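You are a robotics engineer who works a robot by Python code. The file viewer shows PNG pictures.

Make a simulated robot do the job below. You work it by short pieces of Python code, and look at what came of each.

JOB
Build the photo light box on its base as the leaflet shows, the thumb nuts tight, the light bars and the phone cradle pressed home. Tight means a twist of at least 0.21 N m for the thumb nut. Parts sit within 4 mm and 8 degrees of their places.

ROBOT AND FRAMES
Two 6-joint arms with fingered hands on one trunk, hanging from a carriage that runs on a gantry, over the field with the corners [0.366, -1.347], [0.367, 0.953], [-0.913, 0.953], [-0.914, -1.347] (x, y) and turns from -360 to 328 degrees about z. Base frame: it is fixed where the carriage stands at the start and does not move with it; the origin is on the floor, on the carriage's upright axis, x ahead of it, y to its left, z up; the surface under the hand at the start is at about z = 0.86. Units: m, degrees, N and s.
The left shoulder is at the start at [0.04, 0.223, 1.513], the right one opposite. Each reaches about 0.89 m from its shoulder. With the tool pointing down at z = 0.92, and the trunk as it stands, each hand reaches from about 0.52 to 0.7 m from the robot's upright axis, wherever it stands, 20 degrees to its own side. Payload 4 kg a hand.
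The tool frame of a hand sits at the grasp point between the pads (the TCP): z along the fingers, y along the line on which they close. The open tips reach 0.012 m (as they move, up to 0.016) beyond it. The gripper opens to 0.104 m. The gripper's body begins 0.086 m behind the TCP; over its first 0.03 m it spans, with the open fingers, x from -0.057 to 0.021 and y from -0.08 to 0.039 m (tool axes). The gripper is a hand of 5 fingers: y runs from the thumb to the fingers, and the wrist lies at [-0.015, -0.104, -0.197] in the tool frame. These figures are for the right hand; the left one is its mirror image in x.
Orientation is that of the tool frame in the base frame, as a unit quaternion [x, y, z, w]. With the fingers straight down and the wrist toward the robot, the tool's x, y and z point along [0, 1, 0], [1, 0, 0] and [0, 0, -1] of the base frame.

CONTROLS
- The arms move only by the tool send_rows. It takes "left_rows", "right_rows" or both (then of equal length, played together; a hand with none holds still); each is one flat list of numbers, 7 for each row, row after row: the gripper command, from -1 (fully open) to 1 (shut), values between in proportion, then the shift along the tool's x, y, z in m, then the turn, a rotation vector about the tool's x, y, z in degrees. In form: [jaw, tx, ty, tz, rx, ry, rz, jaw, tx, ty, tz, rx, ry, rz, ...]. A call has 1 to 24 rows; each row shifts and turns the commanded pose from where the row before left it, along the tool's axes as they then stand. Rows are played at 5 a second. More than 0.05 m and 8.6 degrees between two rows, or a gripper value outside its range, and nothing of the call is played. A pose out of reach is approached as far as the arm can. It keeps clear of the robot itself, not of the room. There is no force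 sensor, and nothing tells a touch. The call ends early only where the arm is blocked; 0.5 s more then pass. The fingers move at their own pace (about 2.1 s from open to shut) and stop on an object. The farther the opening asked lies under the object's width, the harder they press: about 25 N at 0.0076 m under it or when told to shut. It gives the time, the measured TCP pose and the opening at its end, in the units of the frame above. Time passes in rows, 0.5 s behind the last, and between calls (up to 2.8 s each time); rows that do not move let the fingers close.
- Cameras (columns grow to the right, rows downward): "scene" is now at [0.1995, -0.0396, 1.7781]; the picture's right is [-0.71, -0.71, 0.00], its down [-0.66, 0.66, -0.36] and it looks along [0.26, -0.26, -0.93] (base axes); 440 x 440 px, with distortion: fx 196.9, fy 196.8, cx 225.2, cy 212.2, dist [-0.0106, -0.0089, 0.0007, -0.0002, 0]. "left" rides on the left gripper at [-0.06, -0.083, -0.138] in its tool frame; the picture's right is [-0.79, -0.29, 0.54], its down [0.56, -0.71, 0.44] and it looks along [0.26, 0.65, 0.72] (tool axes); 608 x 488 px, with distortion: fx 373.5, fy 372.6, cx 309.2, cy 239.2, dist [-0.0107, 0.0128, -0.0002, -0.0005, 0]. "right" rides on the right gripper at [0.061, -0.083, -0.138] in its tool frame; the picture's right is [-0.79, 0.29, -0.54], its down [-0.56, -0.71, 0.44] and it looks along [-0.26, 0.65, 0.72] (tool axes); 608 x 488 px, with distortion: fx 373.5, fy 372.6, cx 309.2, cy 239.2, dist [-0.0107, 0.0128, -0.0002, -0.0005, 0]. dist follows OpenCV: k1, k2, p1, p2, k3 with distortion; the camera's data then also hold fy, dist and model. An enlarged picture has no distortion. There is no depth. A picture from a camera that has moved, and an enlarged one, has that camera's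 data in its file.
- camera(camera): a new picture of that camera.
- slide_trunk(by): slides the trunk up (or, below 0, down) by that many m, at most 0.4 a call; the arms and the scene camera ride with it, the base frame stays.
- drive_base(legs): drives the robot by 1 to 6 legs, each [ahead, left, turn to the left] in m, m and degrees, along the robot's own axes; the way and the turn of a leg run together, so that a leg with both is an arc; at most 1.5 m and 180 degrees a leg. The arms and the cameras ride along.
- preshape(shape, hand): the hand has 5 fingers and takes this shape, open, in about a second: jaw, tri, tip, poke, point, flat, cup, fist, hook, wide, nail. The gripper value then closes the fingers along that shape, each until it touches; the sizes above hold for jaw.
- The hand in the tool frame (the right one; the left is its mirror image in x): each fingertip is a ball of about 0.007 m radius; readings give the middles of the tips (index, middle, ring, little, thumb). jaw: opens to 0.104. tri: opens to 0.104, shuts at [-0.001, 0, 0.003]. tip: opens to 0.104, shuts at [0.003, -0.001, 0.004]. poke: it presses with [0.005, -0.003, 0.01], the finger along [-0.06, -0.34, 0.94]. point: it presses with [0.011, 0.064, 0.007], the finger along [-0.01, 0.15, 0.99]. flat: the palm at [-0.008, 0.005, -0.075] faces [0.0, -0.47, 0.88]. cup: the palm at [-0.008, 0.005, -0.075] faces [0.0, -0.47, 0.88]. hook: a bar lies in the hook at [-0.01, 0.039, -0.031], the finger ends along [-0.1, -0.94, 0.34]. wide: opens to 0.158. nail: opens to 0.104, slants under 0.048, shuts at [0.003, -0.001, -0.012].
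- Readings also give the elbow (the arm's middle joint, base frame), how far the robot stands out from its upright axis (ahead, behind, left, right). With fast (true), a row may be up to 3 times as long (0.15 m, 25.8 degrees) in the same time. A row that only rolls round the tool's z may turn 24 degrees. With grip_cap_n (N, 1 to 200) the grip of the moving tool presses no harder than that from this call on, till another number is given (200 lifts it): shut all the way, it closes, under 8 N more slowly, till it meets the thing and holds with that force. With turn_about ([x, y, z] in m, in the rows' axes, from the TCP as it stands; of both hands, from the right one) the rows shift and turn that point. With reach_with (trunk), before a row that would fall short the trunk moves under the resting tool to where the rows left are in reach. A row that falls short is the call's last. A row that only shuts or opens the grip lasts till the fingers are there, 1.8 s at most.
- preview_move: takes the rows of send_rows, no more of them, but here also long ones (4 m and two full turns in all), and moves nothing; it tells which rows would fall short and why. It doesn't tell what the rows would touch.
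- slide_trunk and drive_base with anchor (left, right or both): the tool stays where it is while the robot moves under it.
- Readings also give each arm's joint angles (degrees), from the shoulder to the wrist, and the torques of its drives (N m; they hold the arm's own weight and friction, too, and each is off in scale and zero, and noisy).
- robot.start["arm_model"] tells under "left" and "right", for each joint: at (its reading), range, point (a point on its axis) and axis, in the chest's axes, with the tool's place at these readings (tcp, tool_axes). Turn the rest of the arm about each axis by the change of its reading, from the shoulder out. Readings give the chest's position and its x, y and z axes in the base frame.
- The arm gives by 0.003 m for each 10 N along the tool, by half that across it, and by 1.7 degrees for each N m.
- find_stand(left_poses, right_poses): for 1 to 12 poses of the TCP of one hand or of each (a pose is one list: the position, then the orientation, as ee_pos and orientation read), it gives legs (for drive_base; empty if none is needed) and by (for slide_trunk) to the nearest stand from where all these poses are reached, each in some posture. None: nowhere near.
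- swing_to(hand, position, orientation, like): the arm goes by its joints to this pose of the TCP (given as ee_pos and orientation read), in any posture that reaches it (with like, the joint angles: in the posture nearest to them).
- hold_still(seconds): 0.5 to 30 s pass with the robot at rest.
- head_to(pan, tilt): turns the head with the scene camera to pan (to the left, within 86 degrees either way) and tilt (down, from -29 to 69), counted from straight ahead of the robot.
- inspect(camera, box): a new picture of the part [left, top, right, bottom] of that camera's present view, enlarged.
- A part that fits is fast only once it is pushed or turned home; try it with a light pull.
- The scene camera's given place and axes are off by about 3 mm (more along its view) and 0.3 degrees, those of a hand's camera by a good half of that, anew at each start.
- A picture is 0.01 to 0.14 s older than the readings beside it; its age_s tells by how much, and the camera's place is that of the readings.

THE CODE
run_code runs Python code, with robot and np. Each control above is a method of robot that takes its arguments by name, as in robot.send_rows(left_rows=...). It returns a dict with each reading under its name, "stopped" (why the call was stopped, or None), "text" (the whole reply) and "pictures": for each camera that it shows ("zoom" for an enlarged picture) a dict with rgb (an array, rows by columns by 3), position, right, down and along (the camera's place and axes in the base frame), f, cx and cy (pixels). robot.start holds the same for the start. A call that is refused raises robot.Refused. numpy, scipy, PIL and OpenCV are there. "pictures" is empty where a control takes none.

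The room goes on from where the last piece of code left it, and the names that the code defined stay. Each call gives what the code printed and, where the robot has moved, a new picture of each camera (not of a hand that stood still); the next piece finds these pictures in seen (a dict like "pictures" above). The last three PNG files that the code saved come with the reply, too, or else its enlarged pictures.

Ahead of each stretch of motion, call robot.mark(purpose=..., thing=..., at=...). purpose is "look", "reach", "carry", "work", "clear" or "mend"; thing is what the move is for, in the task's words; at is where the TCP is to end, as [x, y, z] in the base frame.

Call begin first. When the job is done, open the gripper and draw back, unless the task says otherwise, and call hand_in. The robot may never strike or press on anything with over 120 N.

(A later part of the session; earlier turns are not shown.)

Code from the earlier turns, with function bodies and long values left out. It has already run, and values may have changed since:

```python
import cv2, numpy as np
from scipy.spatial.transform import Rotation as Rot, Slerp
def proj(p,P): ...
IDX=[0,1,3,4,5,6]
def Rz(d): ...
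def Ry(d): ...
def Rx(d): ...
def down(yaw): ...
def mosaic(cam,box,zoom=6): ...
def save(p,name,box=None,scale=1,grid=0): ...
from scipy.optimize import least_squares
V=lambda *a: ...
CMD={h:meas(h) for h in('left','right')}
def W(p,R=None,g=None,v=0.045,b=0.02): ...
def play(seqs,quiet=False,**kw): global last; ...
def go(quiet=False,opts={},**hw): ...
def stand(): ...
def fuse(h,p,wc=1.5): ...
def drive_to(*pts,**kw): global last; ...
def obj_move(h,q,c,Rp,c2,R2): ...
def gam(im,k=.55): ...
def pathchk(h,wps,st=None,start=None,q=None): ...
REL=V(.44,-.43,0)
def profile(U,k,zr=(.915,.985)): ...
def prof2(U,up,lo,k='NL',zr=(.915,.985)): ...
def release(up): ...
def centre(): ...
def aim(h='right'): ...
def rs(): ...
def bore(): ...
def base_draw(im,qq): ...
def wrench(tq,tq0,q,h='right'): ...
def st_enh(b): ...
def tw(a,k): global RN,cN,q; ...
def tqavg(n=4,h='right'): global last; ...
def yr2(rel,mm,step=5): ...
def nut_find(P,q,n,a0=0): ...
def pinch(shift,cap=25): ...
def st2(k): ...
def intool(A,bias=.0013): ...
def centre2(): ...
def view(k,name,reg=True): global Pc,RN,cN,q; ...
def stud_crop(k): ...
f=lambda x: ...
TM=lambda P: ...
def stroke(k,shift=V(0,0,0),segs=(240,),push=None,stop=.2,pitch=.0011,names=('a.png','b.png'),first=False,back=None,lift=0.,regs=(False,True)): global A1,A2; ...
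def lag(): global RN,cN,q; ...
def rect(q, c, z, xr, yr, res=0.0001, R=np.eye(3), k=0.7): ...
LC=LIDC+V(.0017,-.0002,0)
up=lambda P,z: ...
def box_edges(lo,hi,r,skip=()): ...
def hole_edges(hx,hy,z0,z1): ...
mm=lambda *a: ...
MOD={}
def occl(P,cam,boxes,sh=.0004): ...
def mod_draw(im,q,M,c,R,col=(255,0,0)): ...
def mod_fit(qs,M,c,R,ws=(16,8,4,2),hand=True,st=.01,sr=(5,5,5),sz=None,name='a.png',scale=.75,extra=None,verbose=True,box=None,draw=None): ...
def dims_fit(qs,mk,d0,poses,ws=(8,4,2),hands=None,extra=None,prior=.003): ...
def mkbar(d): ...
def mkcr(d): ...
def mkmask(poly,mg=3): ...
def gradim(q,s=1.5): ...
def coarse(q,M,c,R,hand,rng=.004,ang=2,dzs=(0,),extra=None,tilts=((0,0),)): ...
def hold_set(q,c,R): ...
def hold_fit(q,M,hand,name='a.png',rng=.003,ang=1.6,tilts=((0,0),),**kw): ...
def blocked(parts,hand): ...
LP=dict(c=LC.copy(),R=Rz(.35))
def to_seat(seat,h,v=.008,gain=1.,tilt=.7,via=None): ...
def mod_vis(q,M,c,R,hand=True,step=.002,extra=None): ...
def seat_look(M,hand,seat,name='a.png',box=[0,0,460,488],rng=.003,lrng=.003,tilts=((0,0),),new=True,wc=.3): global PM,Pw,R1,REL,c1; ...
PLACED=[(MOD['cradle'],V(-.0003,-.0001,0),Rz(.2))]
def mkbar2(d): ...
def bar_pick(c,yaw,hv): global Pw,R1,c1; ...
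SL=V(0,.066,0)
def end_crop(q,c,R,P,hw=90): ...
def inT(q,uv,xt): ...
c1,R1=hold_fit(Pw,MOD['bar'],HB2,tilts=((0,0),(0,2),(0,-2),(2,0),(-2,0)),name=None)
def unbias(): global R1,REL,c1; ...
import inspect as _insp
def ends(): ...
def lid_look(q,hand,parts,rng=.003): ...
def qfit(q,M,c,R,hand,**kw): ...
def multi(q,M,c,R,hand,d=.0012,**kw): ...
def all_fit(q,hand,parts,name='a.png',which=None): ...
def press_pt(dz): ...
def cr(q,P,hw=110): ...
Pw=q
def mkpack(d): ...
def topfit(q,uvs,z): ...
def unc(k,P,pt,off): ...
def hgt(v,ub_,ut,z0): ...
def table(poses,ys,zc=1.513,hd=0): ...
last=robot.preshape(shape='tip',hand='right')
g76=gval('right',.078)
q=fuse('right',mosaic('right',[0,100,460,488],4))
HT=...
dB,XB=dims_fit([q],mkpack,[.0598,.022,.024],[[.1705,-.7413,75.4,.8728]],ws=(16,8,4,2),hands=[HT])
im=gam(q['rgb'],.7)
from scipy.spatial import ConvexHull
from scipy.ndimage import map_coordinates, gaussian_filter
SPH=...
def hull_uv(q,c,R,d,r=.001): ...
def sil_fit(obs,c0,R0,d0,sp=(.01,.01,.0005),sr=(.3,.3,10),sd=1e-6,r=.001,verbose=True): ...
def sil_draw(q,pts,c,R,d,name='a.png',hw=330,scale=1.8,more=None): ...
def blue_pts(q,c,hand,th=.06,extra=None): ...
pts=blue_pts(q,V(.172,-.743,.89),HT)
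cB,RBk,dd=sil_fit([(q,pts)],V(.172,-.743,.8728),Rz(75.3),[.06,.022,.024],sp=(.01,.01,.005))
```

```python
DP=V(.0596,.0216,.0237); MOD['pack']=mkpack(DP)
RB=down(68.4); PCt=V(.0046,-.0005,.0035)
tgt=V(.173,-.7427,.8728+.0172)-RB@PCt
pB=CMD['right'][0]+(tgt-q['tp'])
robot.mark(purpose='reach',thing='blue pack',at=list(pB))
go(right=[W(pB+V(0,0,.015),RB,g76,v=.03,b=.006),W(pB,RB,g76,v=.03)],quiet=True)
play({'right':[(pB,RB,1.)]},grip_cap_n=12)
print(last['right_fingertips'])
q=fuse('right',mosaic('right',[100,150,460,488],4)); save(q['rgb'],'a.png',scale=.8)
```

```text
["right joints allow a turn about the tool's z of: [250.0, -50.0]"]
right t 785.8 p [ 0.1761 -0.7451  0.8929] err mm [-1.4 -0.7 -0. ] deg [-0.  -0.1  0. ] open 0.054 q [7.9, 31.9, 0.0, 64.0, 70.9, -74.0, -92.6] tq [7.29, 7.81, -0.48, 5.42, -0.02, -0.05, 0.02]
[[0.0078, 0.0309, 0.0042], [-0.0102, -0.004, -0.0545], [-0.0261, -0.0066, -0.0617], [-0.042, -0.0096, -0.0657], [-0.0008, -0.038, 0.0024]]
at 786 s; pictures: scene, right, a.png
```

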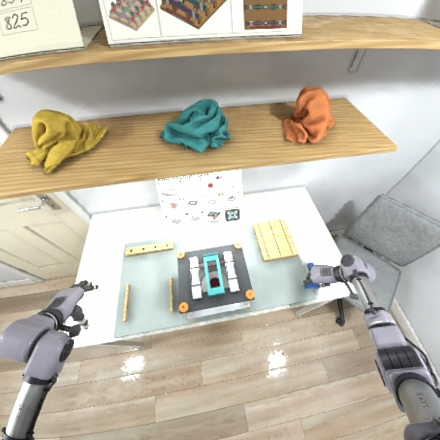

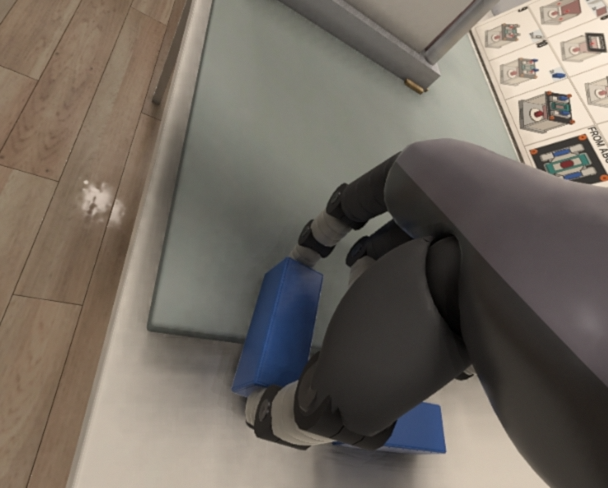

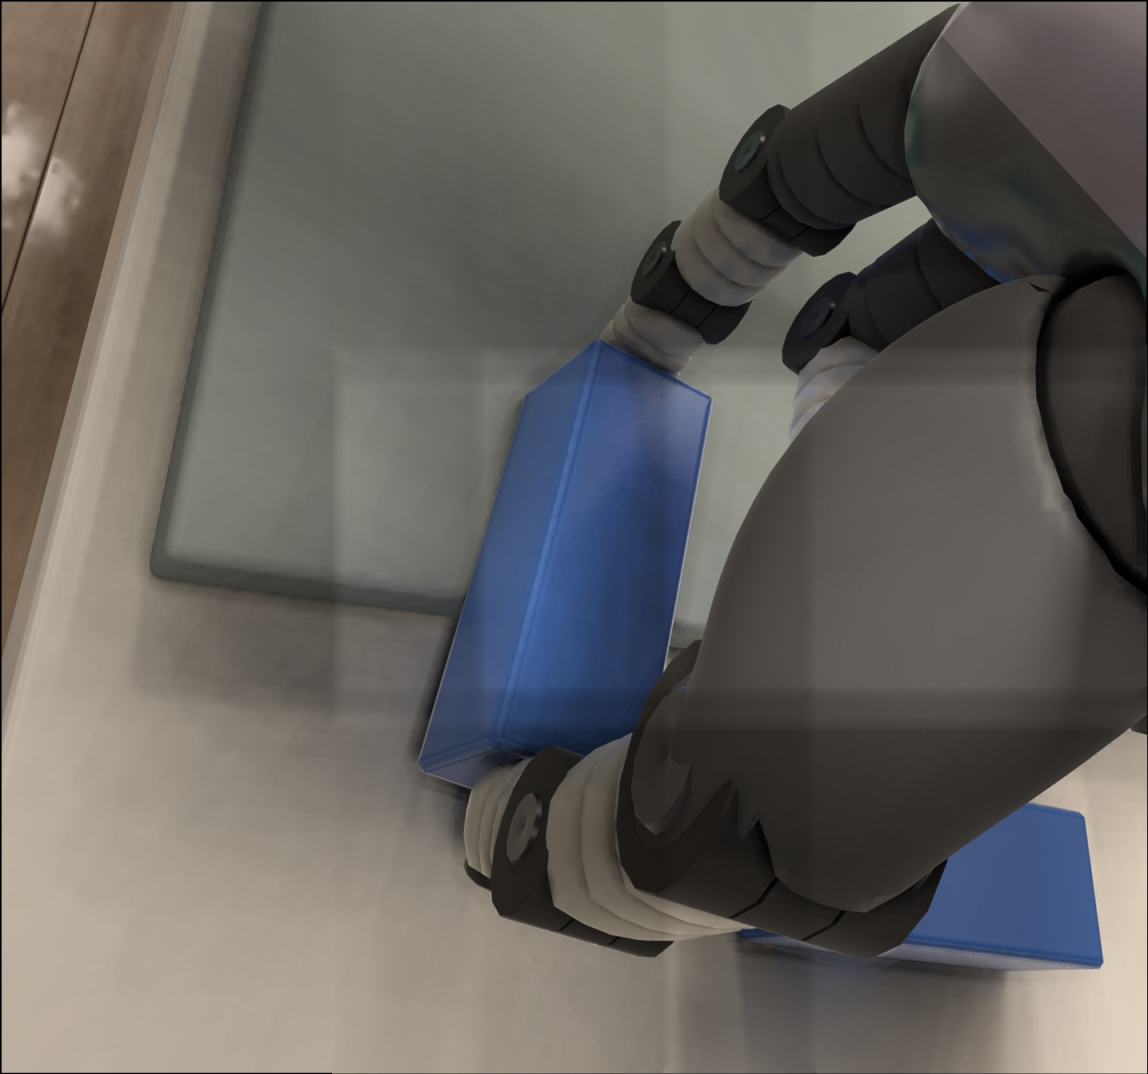

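```python
HT2=mkmask([(405,150),(340,180),(322,208),(296,232),(286,255),(322,270),(345,262),(316,345),(298,380),(268,381),(243,392),(243,430),(300,450),(400,452),(480,488),(608,488),(608,135),(420,132)])
pts=blue_pts(q,V(.172,-.744,.89),HT2)
cB,RBk,dd=sil_fit([(q,pts)],V(.172,-.745,.8728),Rz(75.1),DP,sp=(.01,.01,.003),sr=(3,3,10))
INH=(q['tR'].T@(cB-q['tp']),q['tR'].T@RBk); print(INH[0]*1000)
R0_=down(-6.3)
SLw=V(LC[0],LC[1],1.0556)+Rz(.4)@SL+V(0,0,.016)
pT=SLw-R0_@INH[0]; print(pT)
robot.mark(purpose='carry',thing='blue pack',at=list(pT))
w=[W(pB+V(0,0,.05),RB,1.,v=.06,b=.03),W(V(.215,-.69,1.06),down(25),1.,v=.14,b=.06),W(V(pT[0],-.61,1.112),R0_,1.,v=.1)]
print(pathchk('right',w)); go(right=w)
drive_to((-.22,stand()[1]+pT[1]+.61))
```

```text
sil [ 0.1729 -0.7469  0.8724] rot [ 0.13 -0.96 76.99] dims [59.6 21.6 23.7] res 0.11 0.29 227 sd [0.07 0.08 0.15 0.3  0.12 0.12 0.   0.   0.  ]
[ 2.7212 -3.5665 20.5038]
[ 0.2454 -0.256   1.0921]
(12, ((0.118, 'palm', 'rack'), array([ 0.177, -0.744,  0.902])), 1.33)
Traceback (most recent call last):
  File "code316", line 10, in <module>
    print(pathchk('right',w)); go(right=w)
                               ~~^^^^^^^^^
  File "code18", line 62, in go
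    def go(quiet=False,opts={},**hw): return play(plans(**hw),quiet,**opts)
                                             ~~~~^^^^^^^^^^^^^^^^^^^^^^^^^^
  File "code18", line 50, in play
    last=robot.send_rows(**{h+'_rows':torows(CMD[h],s[a:b]) for h,s in seqs.items()},**kw)
Refused: row 5 steps farther than a row can; nothing moved
at 786 s; pictures: scene
```

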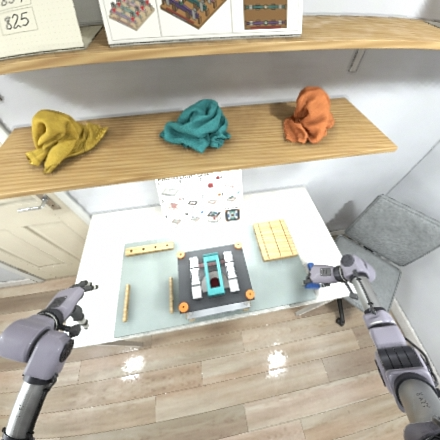

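```python
R0_=down(-8.2); pT=SLw-R0_@INH[0]
w=[W(pB+V(0,0,.05),RB,1.,v=.025,b=.03),W(V(.215,-.69,1.06),down(25),1.,v=.04,b=.06),W(V(pT[0],-.61,1.112),R0_,1.,v=.035)]
print(pathchk('right',w)); go(right=w)
drive_to((-.22,stand()[1]+pT[1]+.61))
```

```text
(16, ((0.119, 'palm', 'rack'), array([ 0.177, -0.744,  0.903])), 1.33)
["right joints allow a turn about the tool's z of: [40.0, -100.0]"]
right t 789.4 p [ 0.2453 -0.6099  1.1126] err mm [-0.   0.1  0.6] deg [ 0.2 -0.  -0.2] open 0.0544 q [1.6, 3.8, 0.0, 119.5, -1.8, -84.5, 9.1] tq [6.44, 1.81, -0.29, 7.37, -0.88, 1.32, -0.02]
stand [-0.2198  0.0439  0.0688  1.5121]
left [0.1943 0.4462 1.1002]
right [ 0.2441 -0.254   1.1121]
at 792 s; pictures: scene, right, left
```

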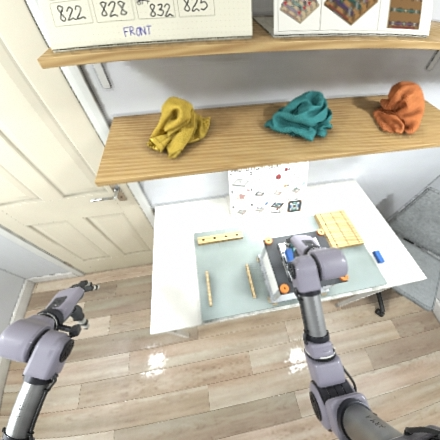

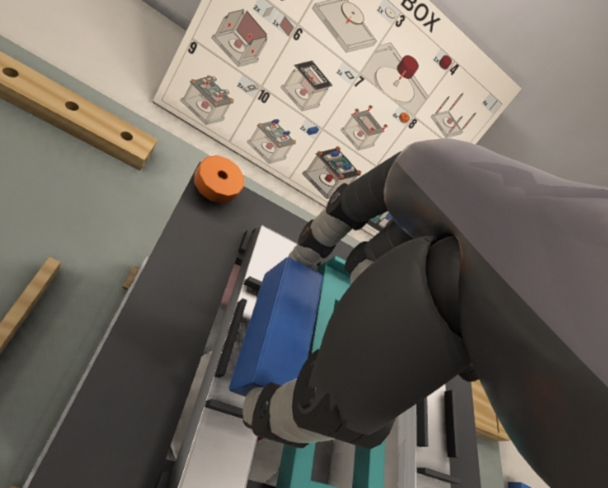

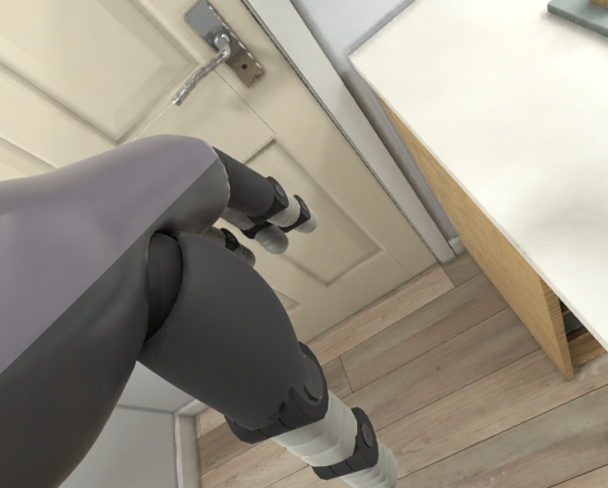

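```python
def pack_look(hand,seat,box=[0,120,480,488],wc=.3,name='a.png',new=True,rng=.003,others=None,hw=420):
    global Pw,c1,R1,cb,Rb,PM,INH,REL
    if new: PM=mosaic('right',box,4)
    Pw=fuse('right',PM,wc)
    c1=Pw['tp']+Pw['tR']@INH[0]; R1=Pw['tR']@INH[1]
    pts=blue_pts(Pw,c1+R1@V(0,0,.015),hand)
    c1,R1,_=sil_fit([(Pw,pts)],c1,R1,DP,sp=(.003,.003,.003),sr=(3,3,5)); INH=(Pw['tR'].T@(c1-Pw['tp']),Pw['tR'].T@R1); print('  in hand',(INH[0]*1e3).round(2))
    L=V(LC[0],LC[1],1.0556); RL=Ry(.1)@Rx(.1)@Rz(.4)
    oth=[(MOD['pack'],c1,R1)]+[(m,L+RL@c,RL@R) for m,c,R in PLACED if np.linalg.norm(c-seat)>.005]
    hm=blocked(oth+[(MOD['lid'],L,RL)],hand)
    c,R=coarse(Pw,MOD['bar'],L+RL@seat,RL,hm,rng=rng,ang=.5,dzs=np.arange(-.0015,.0016,.00075))
    e,cb,Rb=multi(Pw,MOD['bar'],c,R,hm,d=.0005,ws=(6,4,2),sr=(.2,.2,.5),sz=.001)
    print('  bar',cb.round(4),Rot.from_matrix(Rb).as_rotvec(degrees=True).round(2),round(e,2))
    d=Rb.T@(c1-cb)-V(0,0,.0158); a=Rot.from_matrix(Rb.T@R1).as_rotvec(degrees=True); REL=(d,a)
    print('== pack off holder mm',(d*1e3).round(2),'deg',a.round(2),'tq',last['right_joint torques'])
    if name: sil_draw(Pw,pts,c1,R1,DP,name,hw=hw,scale=1.6,more=lambda im:mod_draw(im,Pw,MOD['bar'],cb,Rb))
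    return d,a
d,a=pack_look(HT2,SL)
```

```text
sil [ 0.2408 -0.25    1.0917] rot [ 1.15 -0.89 -0.72] dims [59.6 21.6 23.7] res 0.17 0.5 239 sd [0.11 0.05 0.16 0.16 0.39 0.15 0.   0.   0.  ]
  in hand [ 3.44 -3.9  20.48]
  bar [ 0.2397 -0.2557  1.0572] [0.86 0.07 0.42] 0.85
== pack off holder mm [ 1.1   6.23 18.59] deg [ 0.28 -0.98 -1.13] tq [6.99, 1.6, -0.23, 7.12, -0.86, 1.17, 0.03]
at 792 s; pictures: a.png
```

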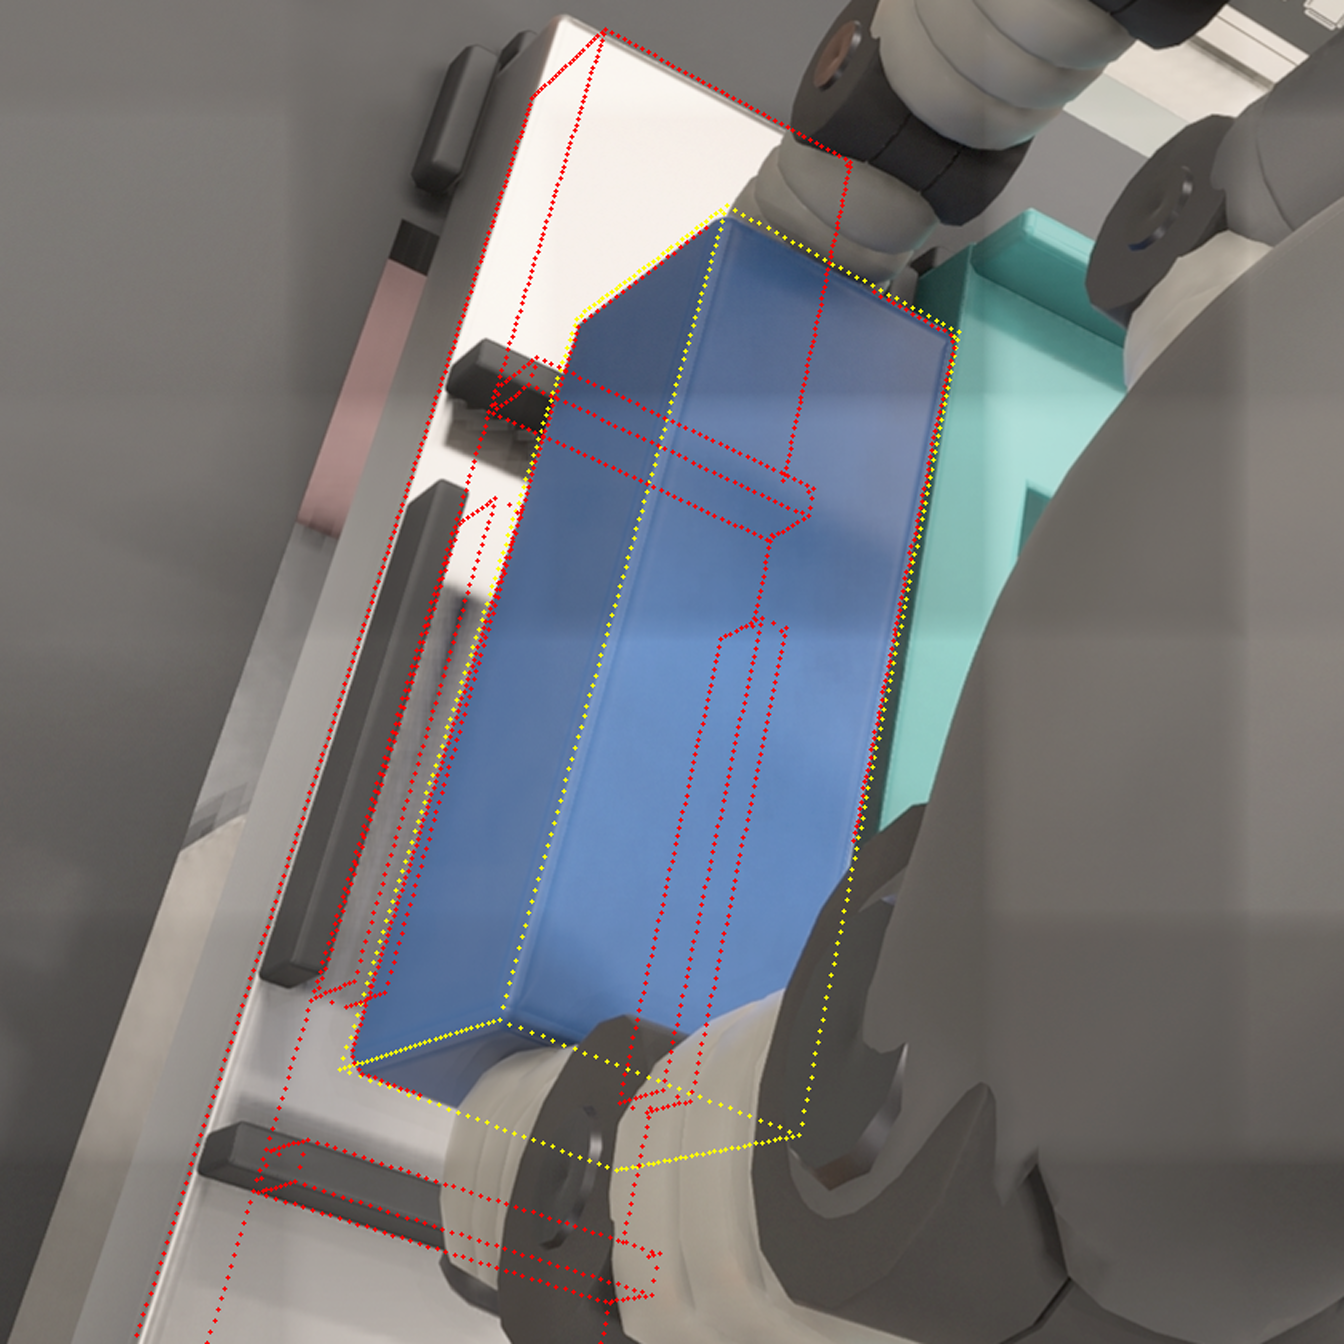

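```python
def pack_look(hand,seat,box=[0,120,480,488],wc=.3,name='a.png',new=True,d0=.0015,hw=420):
    global Pw,c1,R1,cb,Rb,PM,INH,REL
    if new: PM=mosaic('right',box,4)
    Pw=fuse('right',PM,wc)
    c1=Pw['tp']+Pw['tR']@INH[0]; R1=Pw['tR']@INH[1]
    pts=blue_pts(Pw,c1+R1@V(0,0,.015),hand)
    c1,R1,_=sil_fit([(Pw,pts)],c1,R1,DP,sp=(.003,.003,.003),sr=(3,3,5)); INH=(Pw['tR'].T@(c1-Pw['tp']),Pw['tR'].T@R1); print('  in hand',(INH[0]*1e3).round(2))
    L=V(LC[0],LC[1],1.0556); RL=Ry(.1)@Rx(.1)@Rz(.4)
    hm=blocked([(MOD['pack'],c1,R1)]+[(m,L+RL@c,RL@R) for m,c,R in PLACED],hand)
    e,L,RL=multi(Pw,MOD['lid'],L,RL,hm,d=d0,ws=(12,8,4,2),sr=(.2,.2,.5),sz=.0015); LP['c'],LP['R']=L,RL
    print('  lid',L.round(4),Rot.from_matrix(RL).as_rotvec(degrees=True).round(2),round(e,2))
    oth=[(MOD['pack'],c1,R1)]+[(m,L+RL@c,RL@R) for m,c,R in PLACED if np.linalg.norm(c-seat)>.005]
    hm=blocked(oth+[(MOD['lid'],L,RL)],hand)
    e,cb,Rb=multi(Pw,MOD['bar'],L+RL@seat,RL,hm,d=.0006,ws=(6,4,2),sr=(.1,.1,.3),sz=.0004)
    print('  bar vs seat',((RL.T@(cb-L)-seat)*1e3).round(2),Rot.from_matrix(RL.T@Rb).as_rotvec(degrees=True).round(2),round(e,2))
    d=Rb.T@(c1-cb)-V(0,0,.0158); a=Rot.from_matrix(Rb.T@R1).as_rotvec(degrees=True); REL=(d,a)
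    print('== pack off holder mm',(d*1e3).round(2),'deg',a.round(2),'tq',last['right_joint torques'])
    def more(im): mod_draw(im,Pw,MOD['bar'],cb,Rb); mod_draw(im,Pw,MOD['lid'],L,RL,(0,255,0))
    if name: sil_draw(Pw,pts,c1,R1,DP,name,hw=hw,scale=1.6,more=more)
    return d,a
d,a=pack_look(HT2,SL,new=False)
```

```text
sil [ 0.2408 -0.25    1.0917] rot [ 1.16 -0.89 -0.72] dims [59.6 21.6 23.7] res 0.17 0.5 239 sd [0.11 0.05 0.16 0.16 0.4  0.15 0.   0.   0.  ]
  in hand [ 3.44 -3.9  20.48]
  lid [ 0.2403 -0.3173  1.0561] [0.1  0.09 0.31] 0.11
  bar vs seat [-0.1   0.1  -0.36] [0.82 0.01 0.16] 0.1
== pack off holder mm [ 0.84  1.8  19.94] deg [ 0.22 -1.01 -1.16] tq [6.99, 1.6, -0.23, 7.12, -0.86, 1.17, 0.03]
at 792 s; pictures: a.png
```

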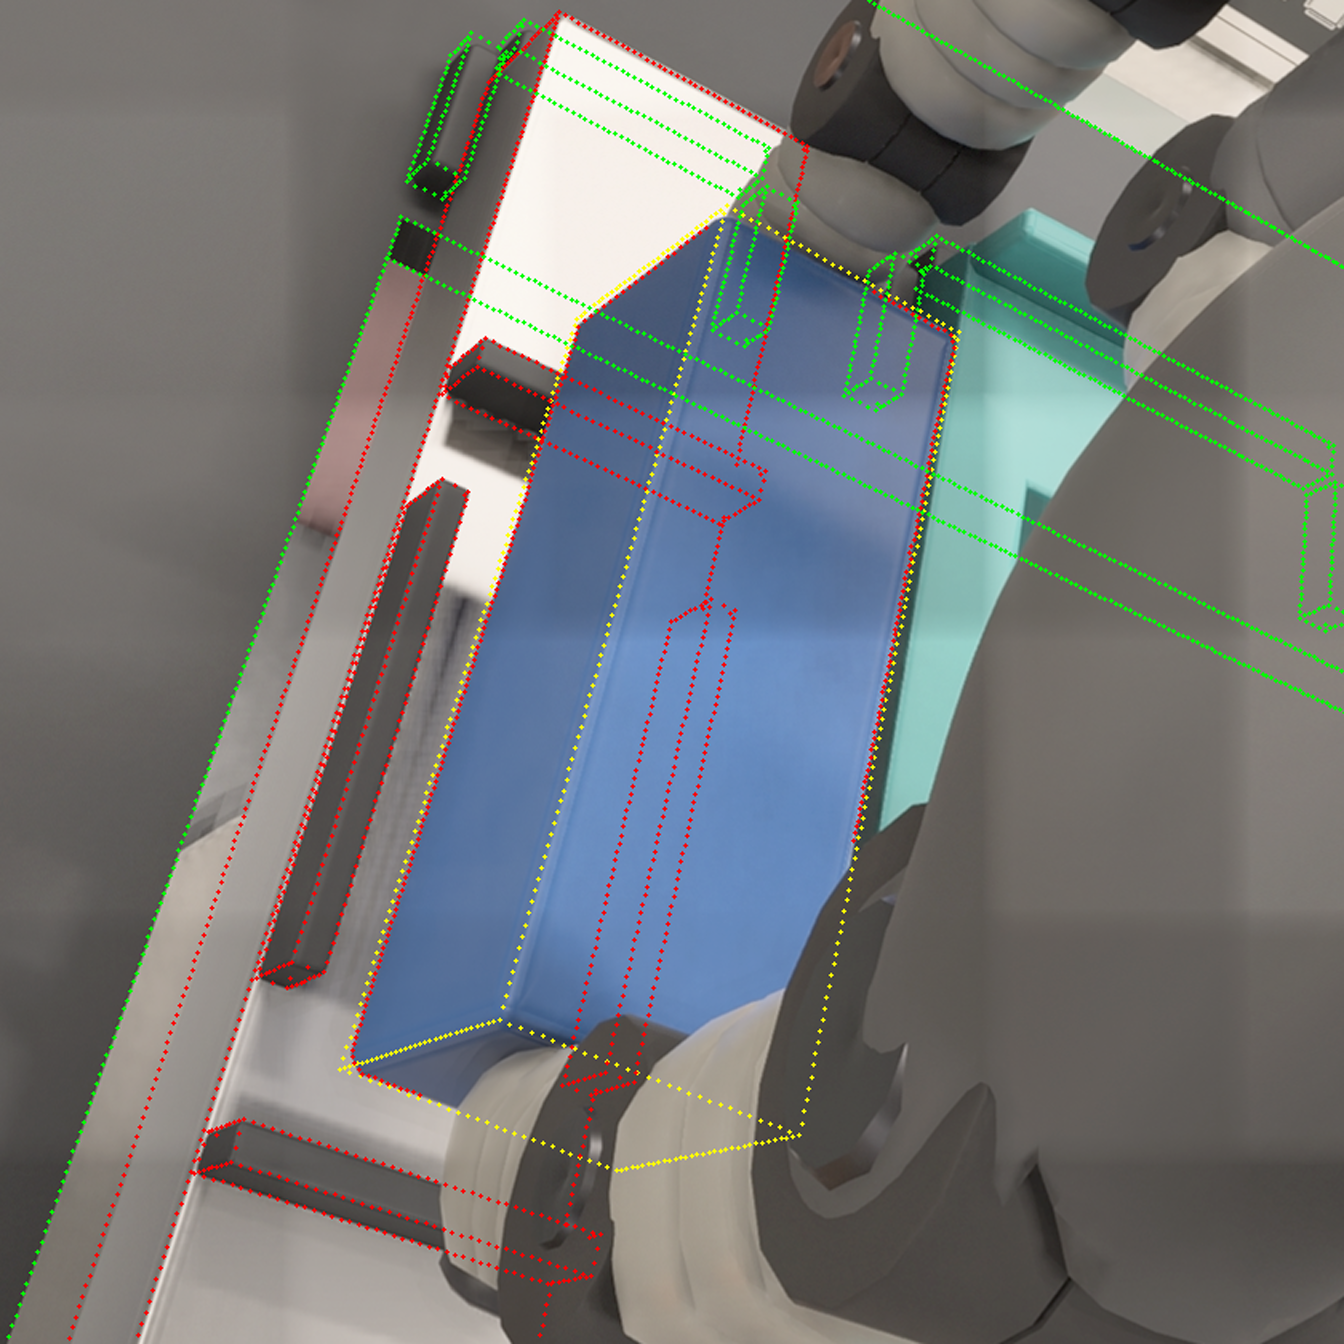

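```python
def to_holder(h,v=.008,gain=1.,tilt=.8,via=None):
    RL=LP['R']; top=cb+Rb@V(0,0,.0227); d=RL.T@(c1-top); a=Rot.from_matrix(RL.T@R1).as_rotvec(degrees=True)
    tgt=top+RL@V(d[0]*(1-gain),d[1]*(1-gain),h-.0069); Rt=RL@Rot.from_rotvec(a*V(1-tilt,1-tilt,1-gain),degrees=True).as_matrix()
    p,R=obj_move('right',Pw,c1,R1,tgt,Rt); w=[W(p,R,v=v)]
    if via is not None: w=[W(p+V(0,0,via-h),R,v=v,b=0)]+w
    go(right=w)
rs(); robot.mark(purpose='carry',thing='blue pack',at=[0.243,-0.256,1.092])
to_holder(.009,v=.01)
d,a=pack_look(HT2,SL)
```

```text
["right joints allow a turn about the tool's z of: [50.0, -100.0]"]
right t 793.1 p [ 0.243  -0.2554  1.1008] err mm [-1.6  1.2 -0.2] deg [-0.  -0.2  0.1] open 0.0544 q [1.1, 3.8, 0.0, 118.0, -1.9, -83.1, 7.6] tq [6.83, 1.56, -0.56, 7.25, -0.86, 1.09, 0.07]
sil [ 0.2376 -0.2513  1.0829] rot [-1.89 -0.09  0.38] dims [59.6 21.6 23.7] res 0.63 9.36 262 sd [0.12 0.07 0.2  0.2  0.41 0.17 0.   0.   0.  ]
  in hand [ 3.98 -6.06 17.93]
  lid [ 0.2403 -0.3181  1.0556] [0.1  0.09 0.33] 0.1
  bar vs seat [-0.09  0.08 -0.33] [0.73 0.01 0.13] 0.12
== pack off holder mm [-2.24  1.1  11.69] deg [-2.72 -0.19 -0.09] tq [6.83, 1.56, -0.56, 7.25, -0.86, 1.09, 0.07]
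at 793 s; pictures: scene, right, a.png
```

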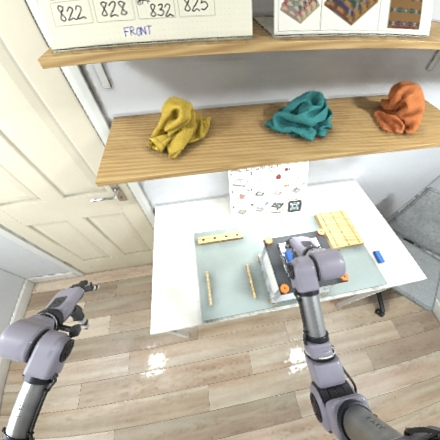

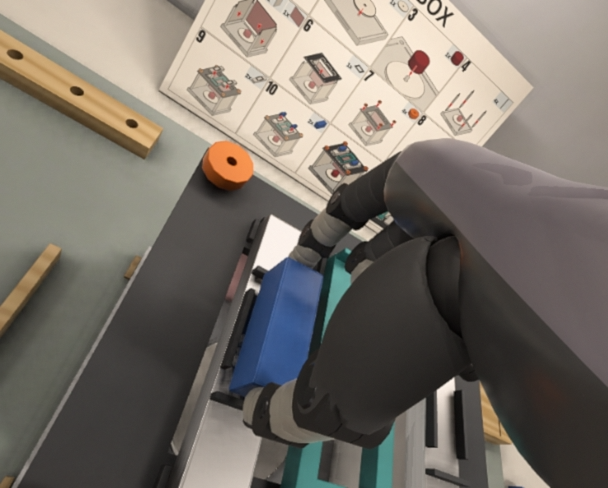

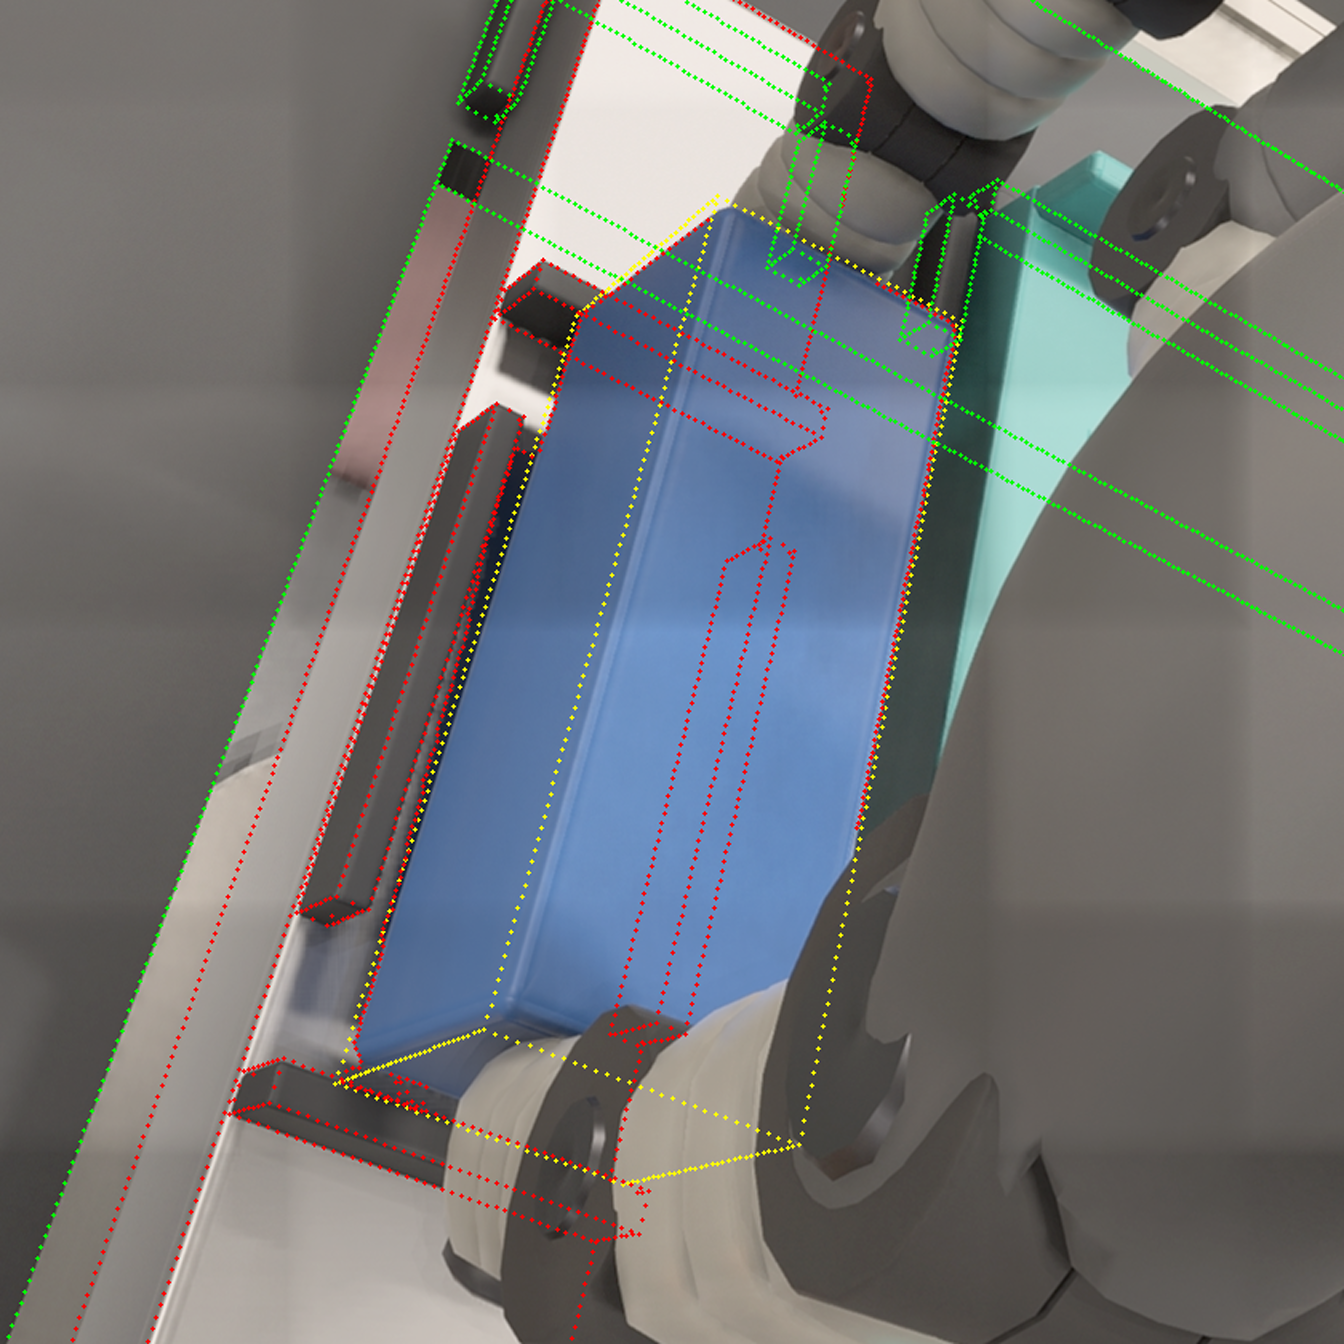

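```python
INH0=(V(.00344,-.0039,.02048),None)
def guided_pts(q,c,R,hand,w=4,occ=None):
    im=gaussian_filter(q['rgb'].astype(float),(1,1,0)); D=im[...,2]-im[...,0]*.6-im[...,1]*.4
    H=hull_uv(q,c,R,DP); Vt=H.points[H.vertices]; ts=np.arange(-w,w+.01,.25); out=[]
    for A,B in zip(Vt,np.roll(Vt,-1,0)):
        l=np.linalg.norm(B-A)
        if l<25: continue
        t=(B-A)/l; n_=V(t[1],-t[0]); n_*=np.sign(n_@(A-Vt.mean(0)))
        for s in np.arange(5,l-5,4):
            p=A+t*s; xy=p+ts[:,None]*n_; g=-np.gradient(map_coordinates(D,[xy[:,1],xy[:,0]],order=1)); k=np.argmax(g)
            if 1<k<len(ts)-2 and g[k]>.5:
                gg=np.clip(g-g[k]*.5,0,None); out.append(p+n_*(gg@ts)/gg.sum())
    out=np.array(out); ok=hand(q,out)
    if occ: ok&=occ(out)
    return out[ok]
_src=_insp.getsource(pack_look).replace("pts=blue_pts(Pw,c1+R1@V(0,0,.015),hand)","pts=guided_pts(Pw,c1,R1,hand,w=gw)").replace("hw=420):","hw=420,gw=5):").replace("sp=(.003,.003,.003),sr=(3,3,5)","sp=(.001,.001,.001),sr=(1,1,2)")
exec(_src)
INH=(V(.00344,-.0039,.02048),(down(-8.2)).T@Rot.from_euler('xyz',[1.16,-.89,-.5],degrees=True).as_matrix())
d,a=pack_look(HT2,SL,new=False,gw=7)
```

```text
sil [ 0.2396 -0.2521  1.0805] rot [0.25 0.19 0.26] dims [59.6 21.6 23.7] res 0.11 0.31 240 sd [0.08 0.04 0.12 0.13 0.24 0.1  0.   0.   0.  ]
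  in hand [ 3.51 -4.01 20.38]
  lid [ 0.2403 -0.3181  1.0556] [0.1  0.09 0.33] 0.1
  bar vs seat [-0.09  0.07 -0.35] [0.67 0.01 0.14] 0.27
== pack off holder mm [-0.29  0.28  9.26] deg [-0.51  0.09 -0.22] tq [6.83, 1.56, -0.56, 7.25, -0.86, 1.09, 0.07]
at 793 s; pictures: a.png
```

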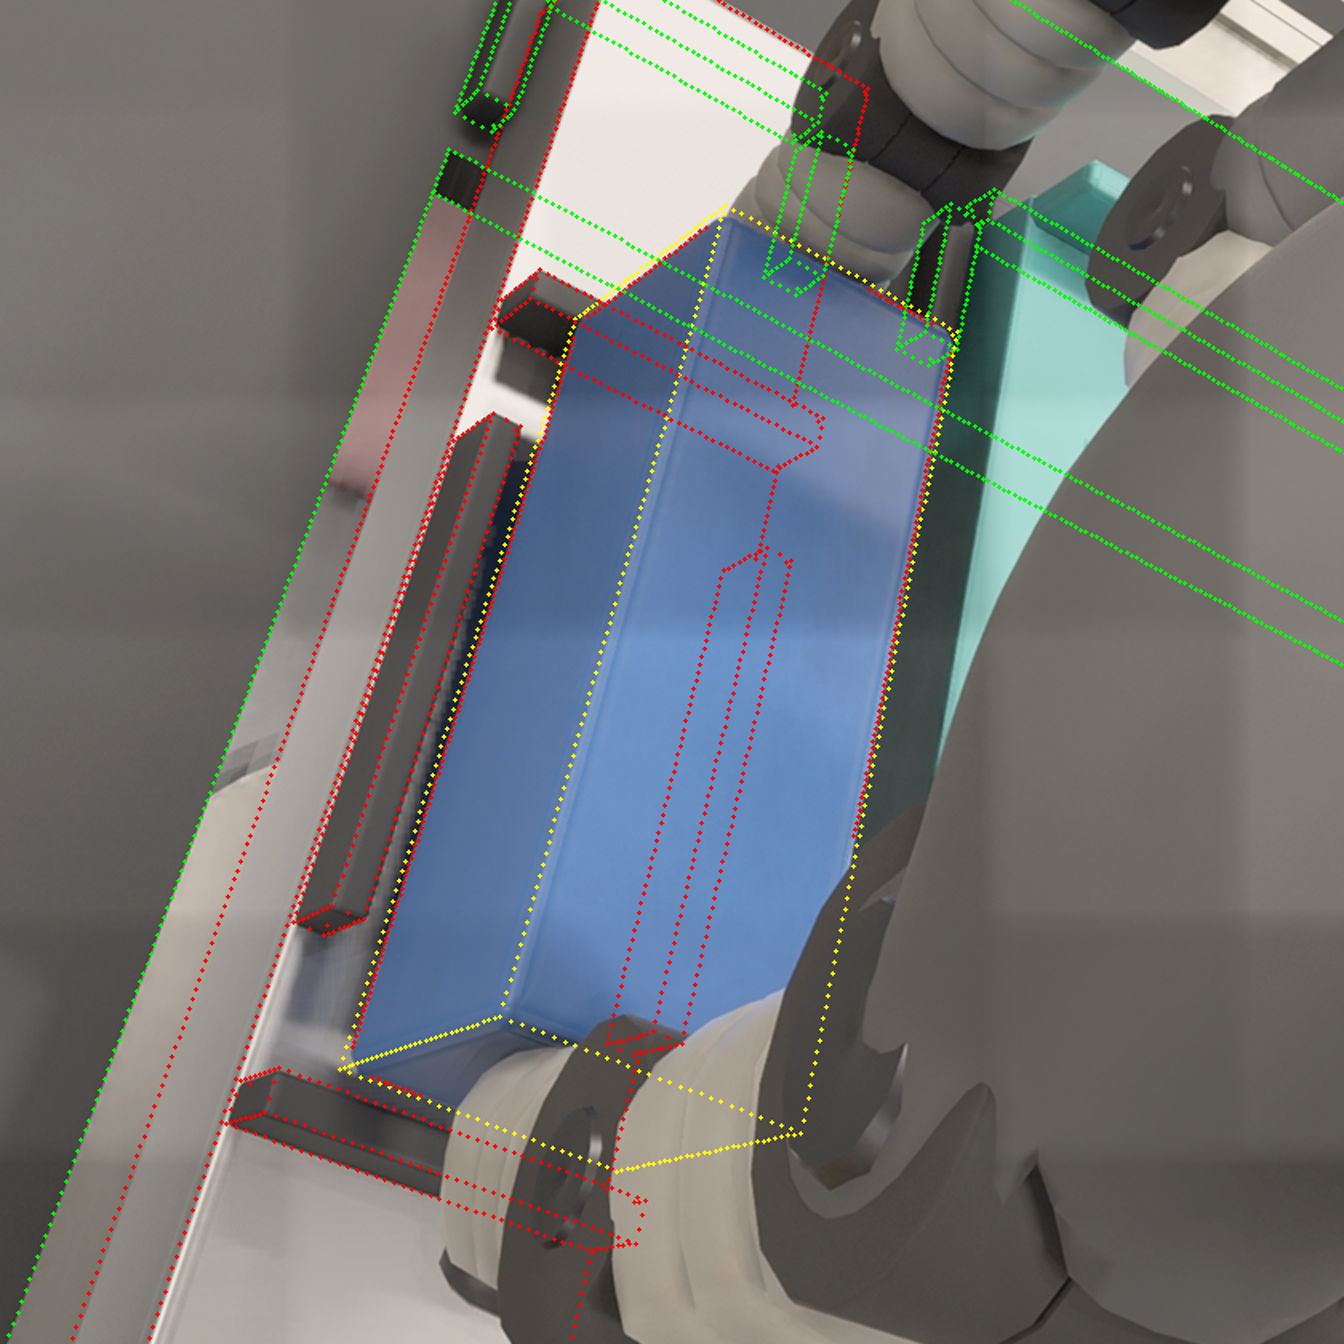

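```python
tq0=np.array(last['right_joint torques']); qj6=np.array(last['right_joint angles'])[IDX]
to_holder(-.0006,v=.005,gain=.8,tilt=.3,via=.007)
print(wrench(np.array(last['right_joint torques']),tq0,qj6))
d,a=pack_look(HT2,SL,gw=8)
```

```text
["right joints allow a turn about the tool's z of: [50.0, -100.0]"]
right t 794.0 p [ 0.2446 -0.2566  1.0935] err mm [-0.2  0.2  2.3] deg [ 0.  -0.1  0. ] open 0.0549 q [0.6, 3.9, 0.0, 116.8, -1.9, -81.3, 7.8] tq [5.84, 1.34, -0.22, 5.94, -0.83, 0.72, -0.03]
(array([-0.2 , -0.62, -2.95,  0.06]), array([0.74, 0.53, 0.9 , 0.05]))
sil [ 0.2406 -0.2524  1.0725] rot [ 0.65 -0.1   0.33] dims [59.6 21.6 23.7] res 0.12 0.31 152 sd [0.2  0.08 0.23 0.24 0.29 0.13 0.   0.   0.  ]
  in hand [ 3.69 -4.11 20.29]
  lid [ 0.2441 -0.3189  1.0525] [0.06 0.08 0.29] 0.12
  bar vs seat [-1.48  0.28  0.49] [ 1.06 -0.16  0.17] 0.29
== pack off holder mm [-1.66  0.6   3.59] deg [-0.47 -0.03 -0.13] tq [5.84, 1.34, -0.22, 5.94, -0.83, 0.72, -0.03]
at 794 s; pictures: scene, right, a.png
```

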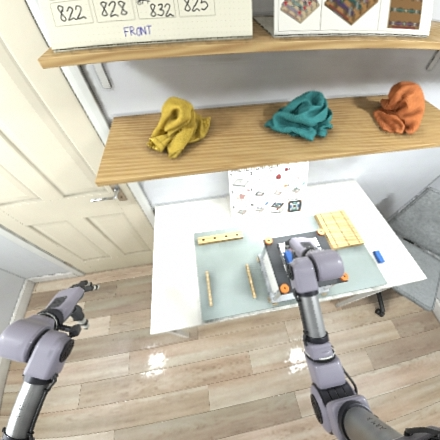

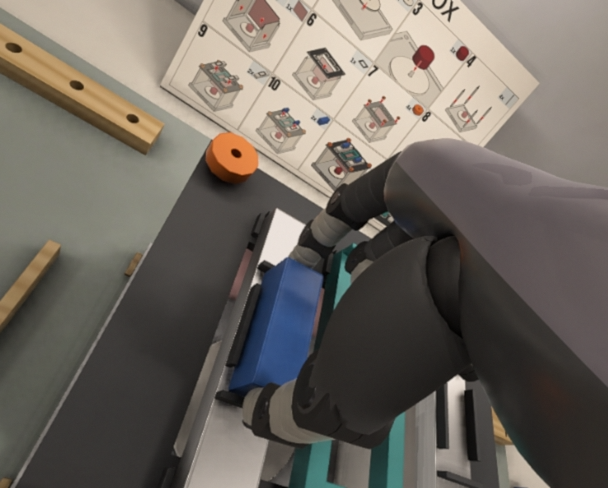

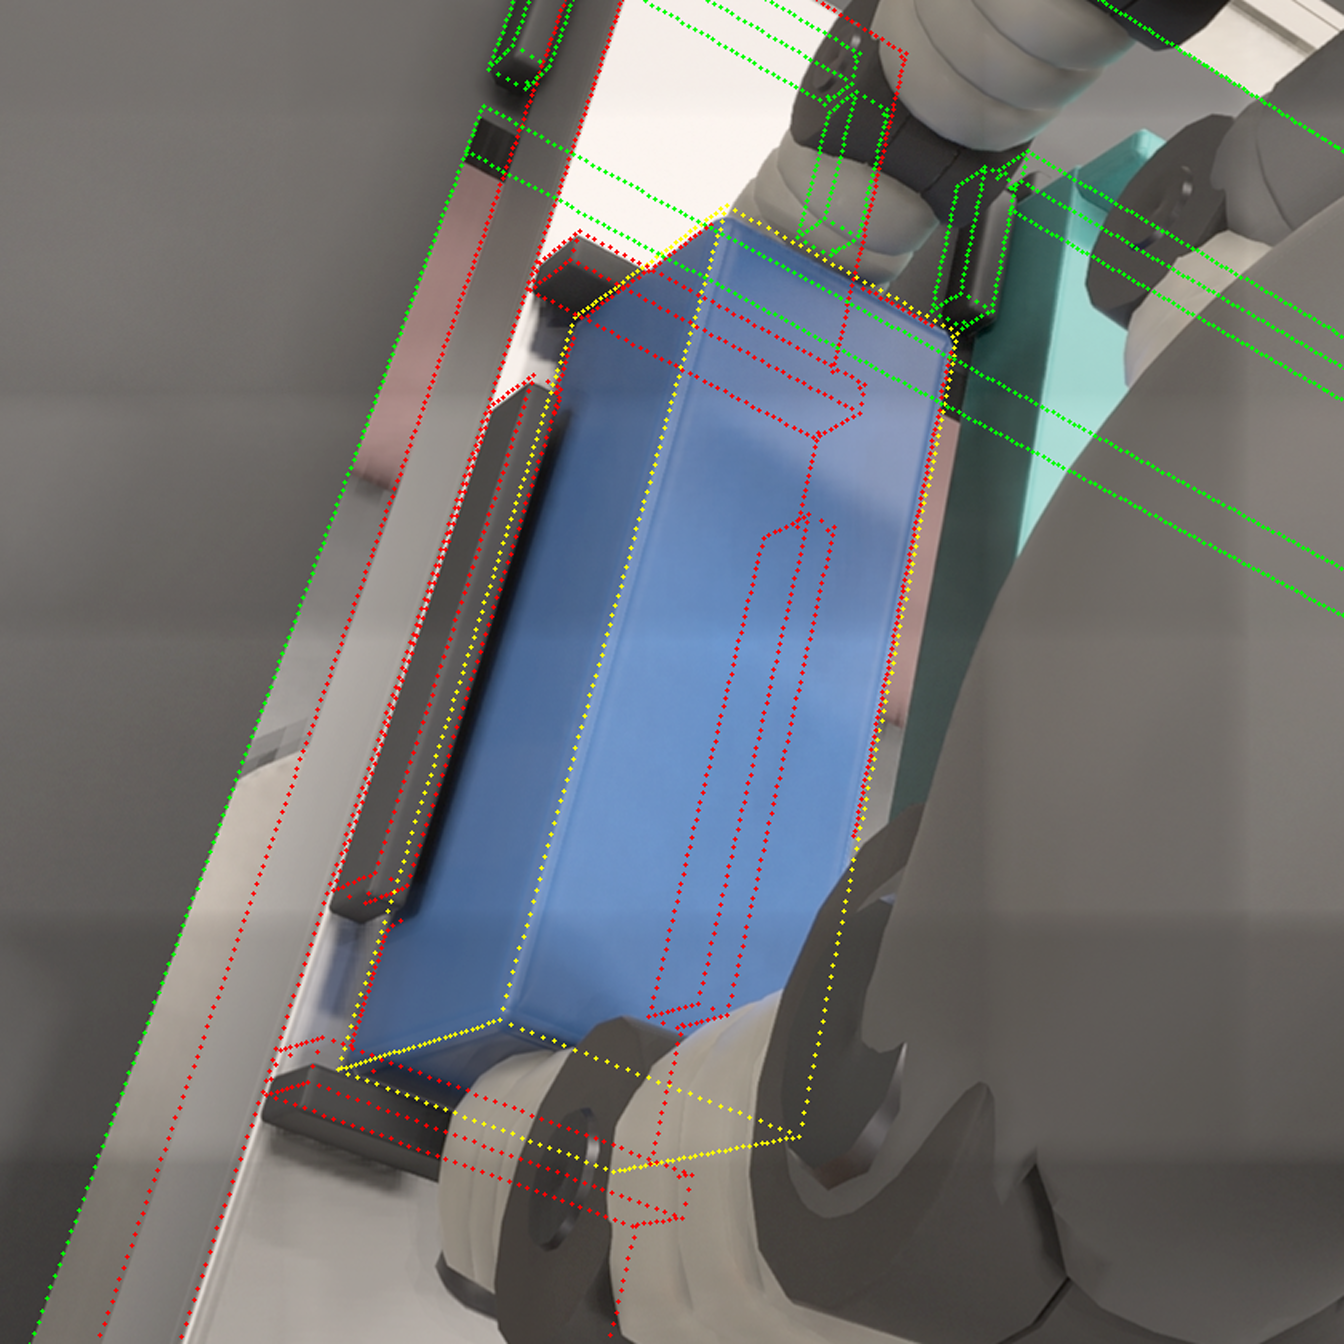

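```python
_src=_src.replace("L=V(LC[0],LC[1],1.0556); RL=Ry(.1)@Rx(.1)@Rz(.4)","L=LG.copy(); RL=Ry(.1)@Rx(.1)@Rz(.33)").replace("e,L,RL=multi(Pw,MOD['lid'],L,RL,hm,d=d0,ws=(12,8,4,2),sr=(.2,.2,.5),sz=.0015)","L,RL=coarse(Pw,MOD['lid'],L,RL,hm,rng=d0,ang=.3,dzs=np.arange(-.0015,.0016,.00075)); e,L,RL=qfit(Pw,MOD['lid'],L,RL,hm,ws=(8,4,2),sr=(.2,.2,.5),sz=.0015)").replace("e,cb,Rb=multi(Pw,MOD['bar'],L+RL@seat,RL,hm,d=.0006,","e,cb,Rb=qfit(Pw,MOD['bar'],L+RL@seat,RL,hm,").replace("d0=.0015","d0=.002")
exec(_src); LG=V(.241,-.3184,1.0556)
d,a=pack_look(HT2,SL,new=False)
```

```text
sil [ 0.2407 -0.2525  1.0723] rot [ 0.77 -0.1   0.32] dims [59.6 21.6 23.7] res 0.12 0.3 151 sd [0.17 0.07 0.2  0.21 0.27 0.12 0.   0.   0.  ]
  in hand [ 3.67 -4.01 20.4 ]
  lid [ 0.2406 -0.318   1.056 ] [0.08 0.08 0.29] 0.29
  bar vs seat [-0.19  0.13 -0.16] [0.7  0.03 0.12] 0.34
== pack off holder mm [ 0.66 -0.4   0.64] deg [-0.01 -0.2  -0.08] tq [5.84, 1.34, -0.22, 5.94, -0.83, 0.72, -0.03]
at 794 s; pictures: a.png
```

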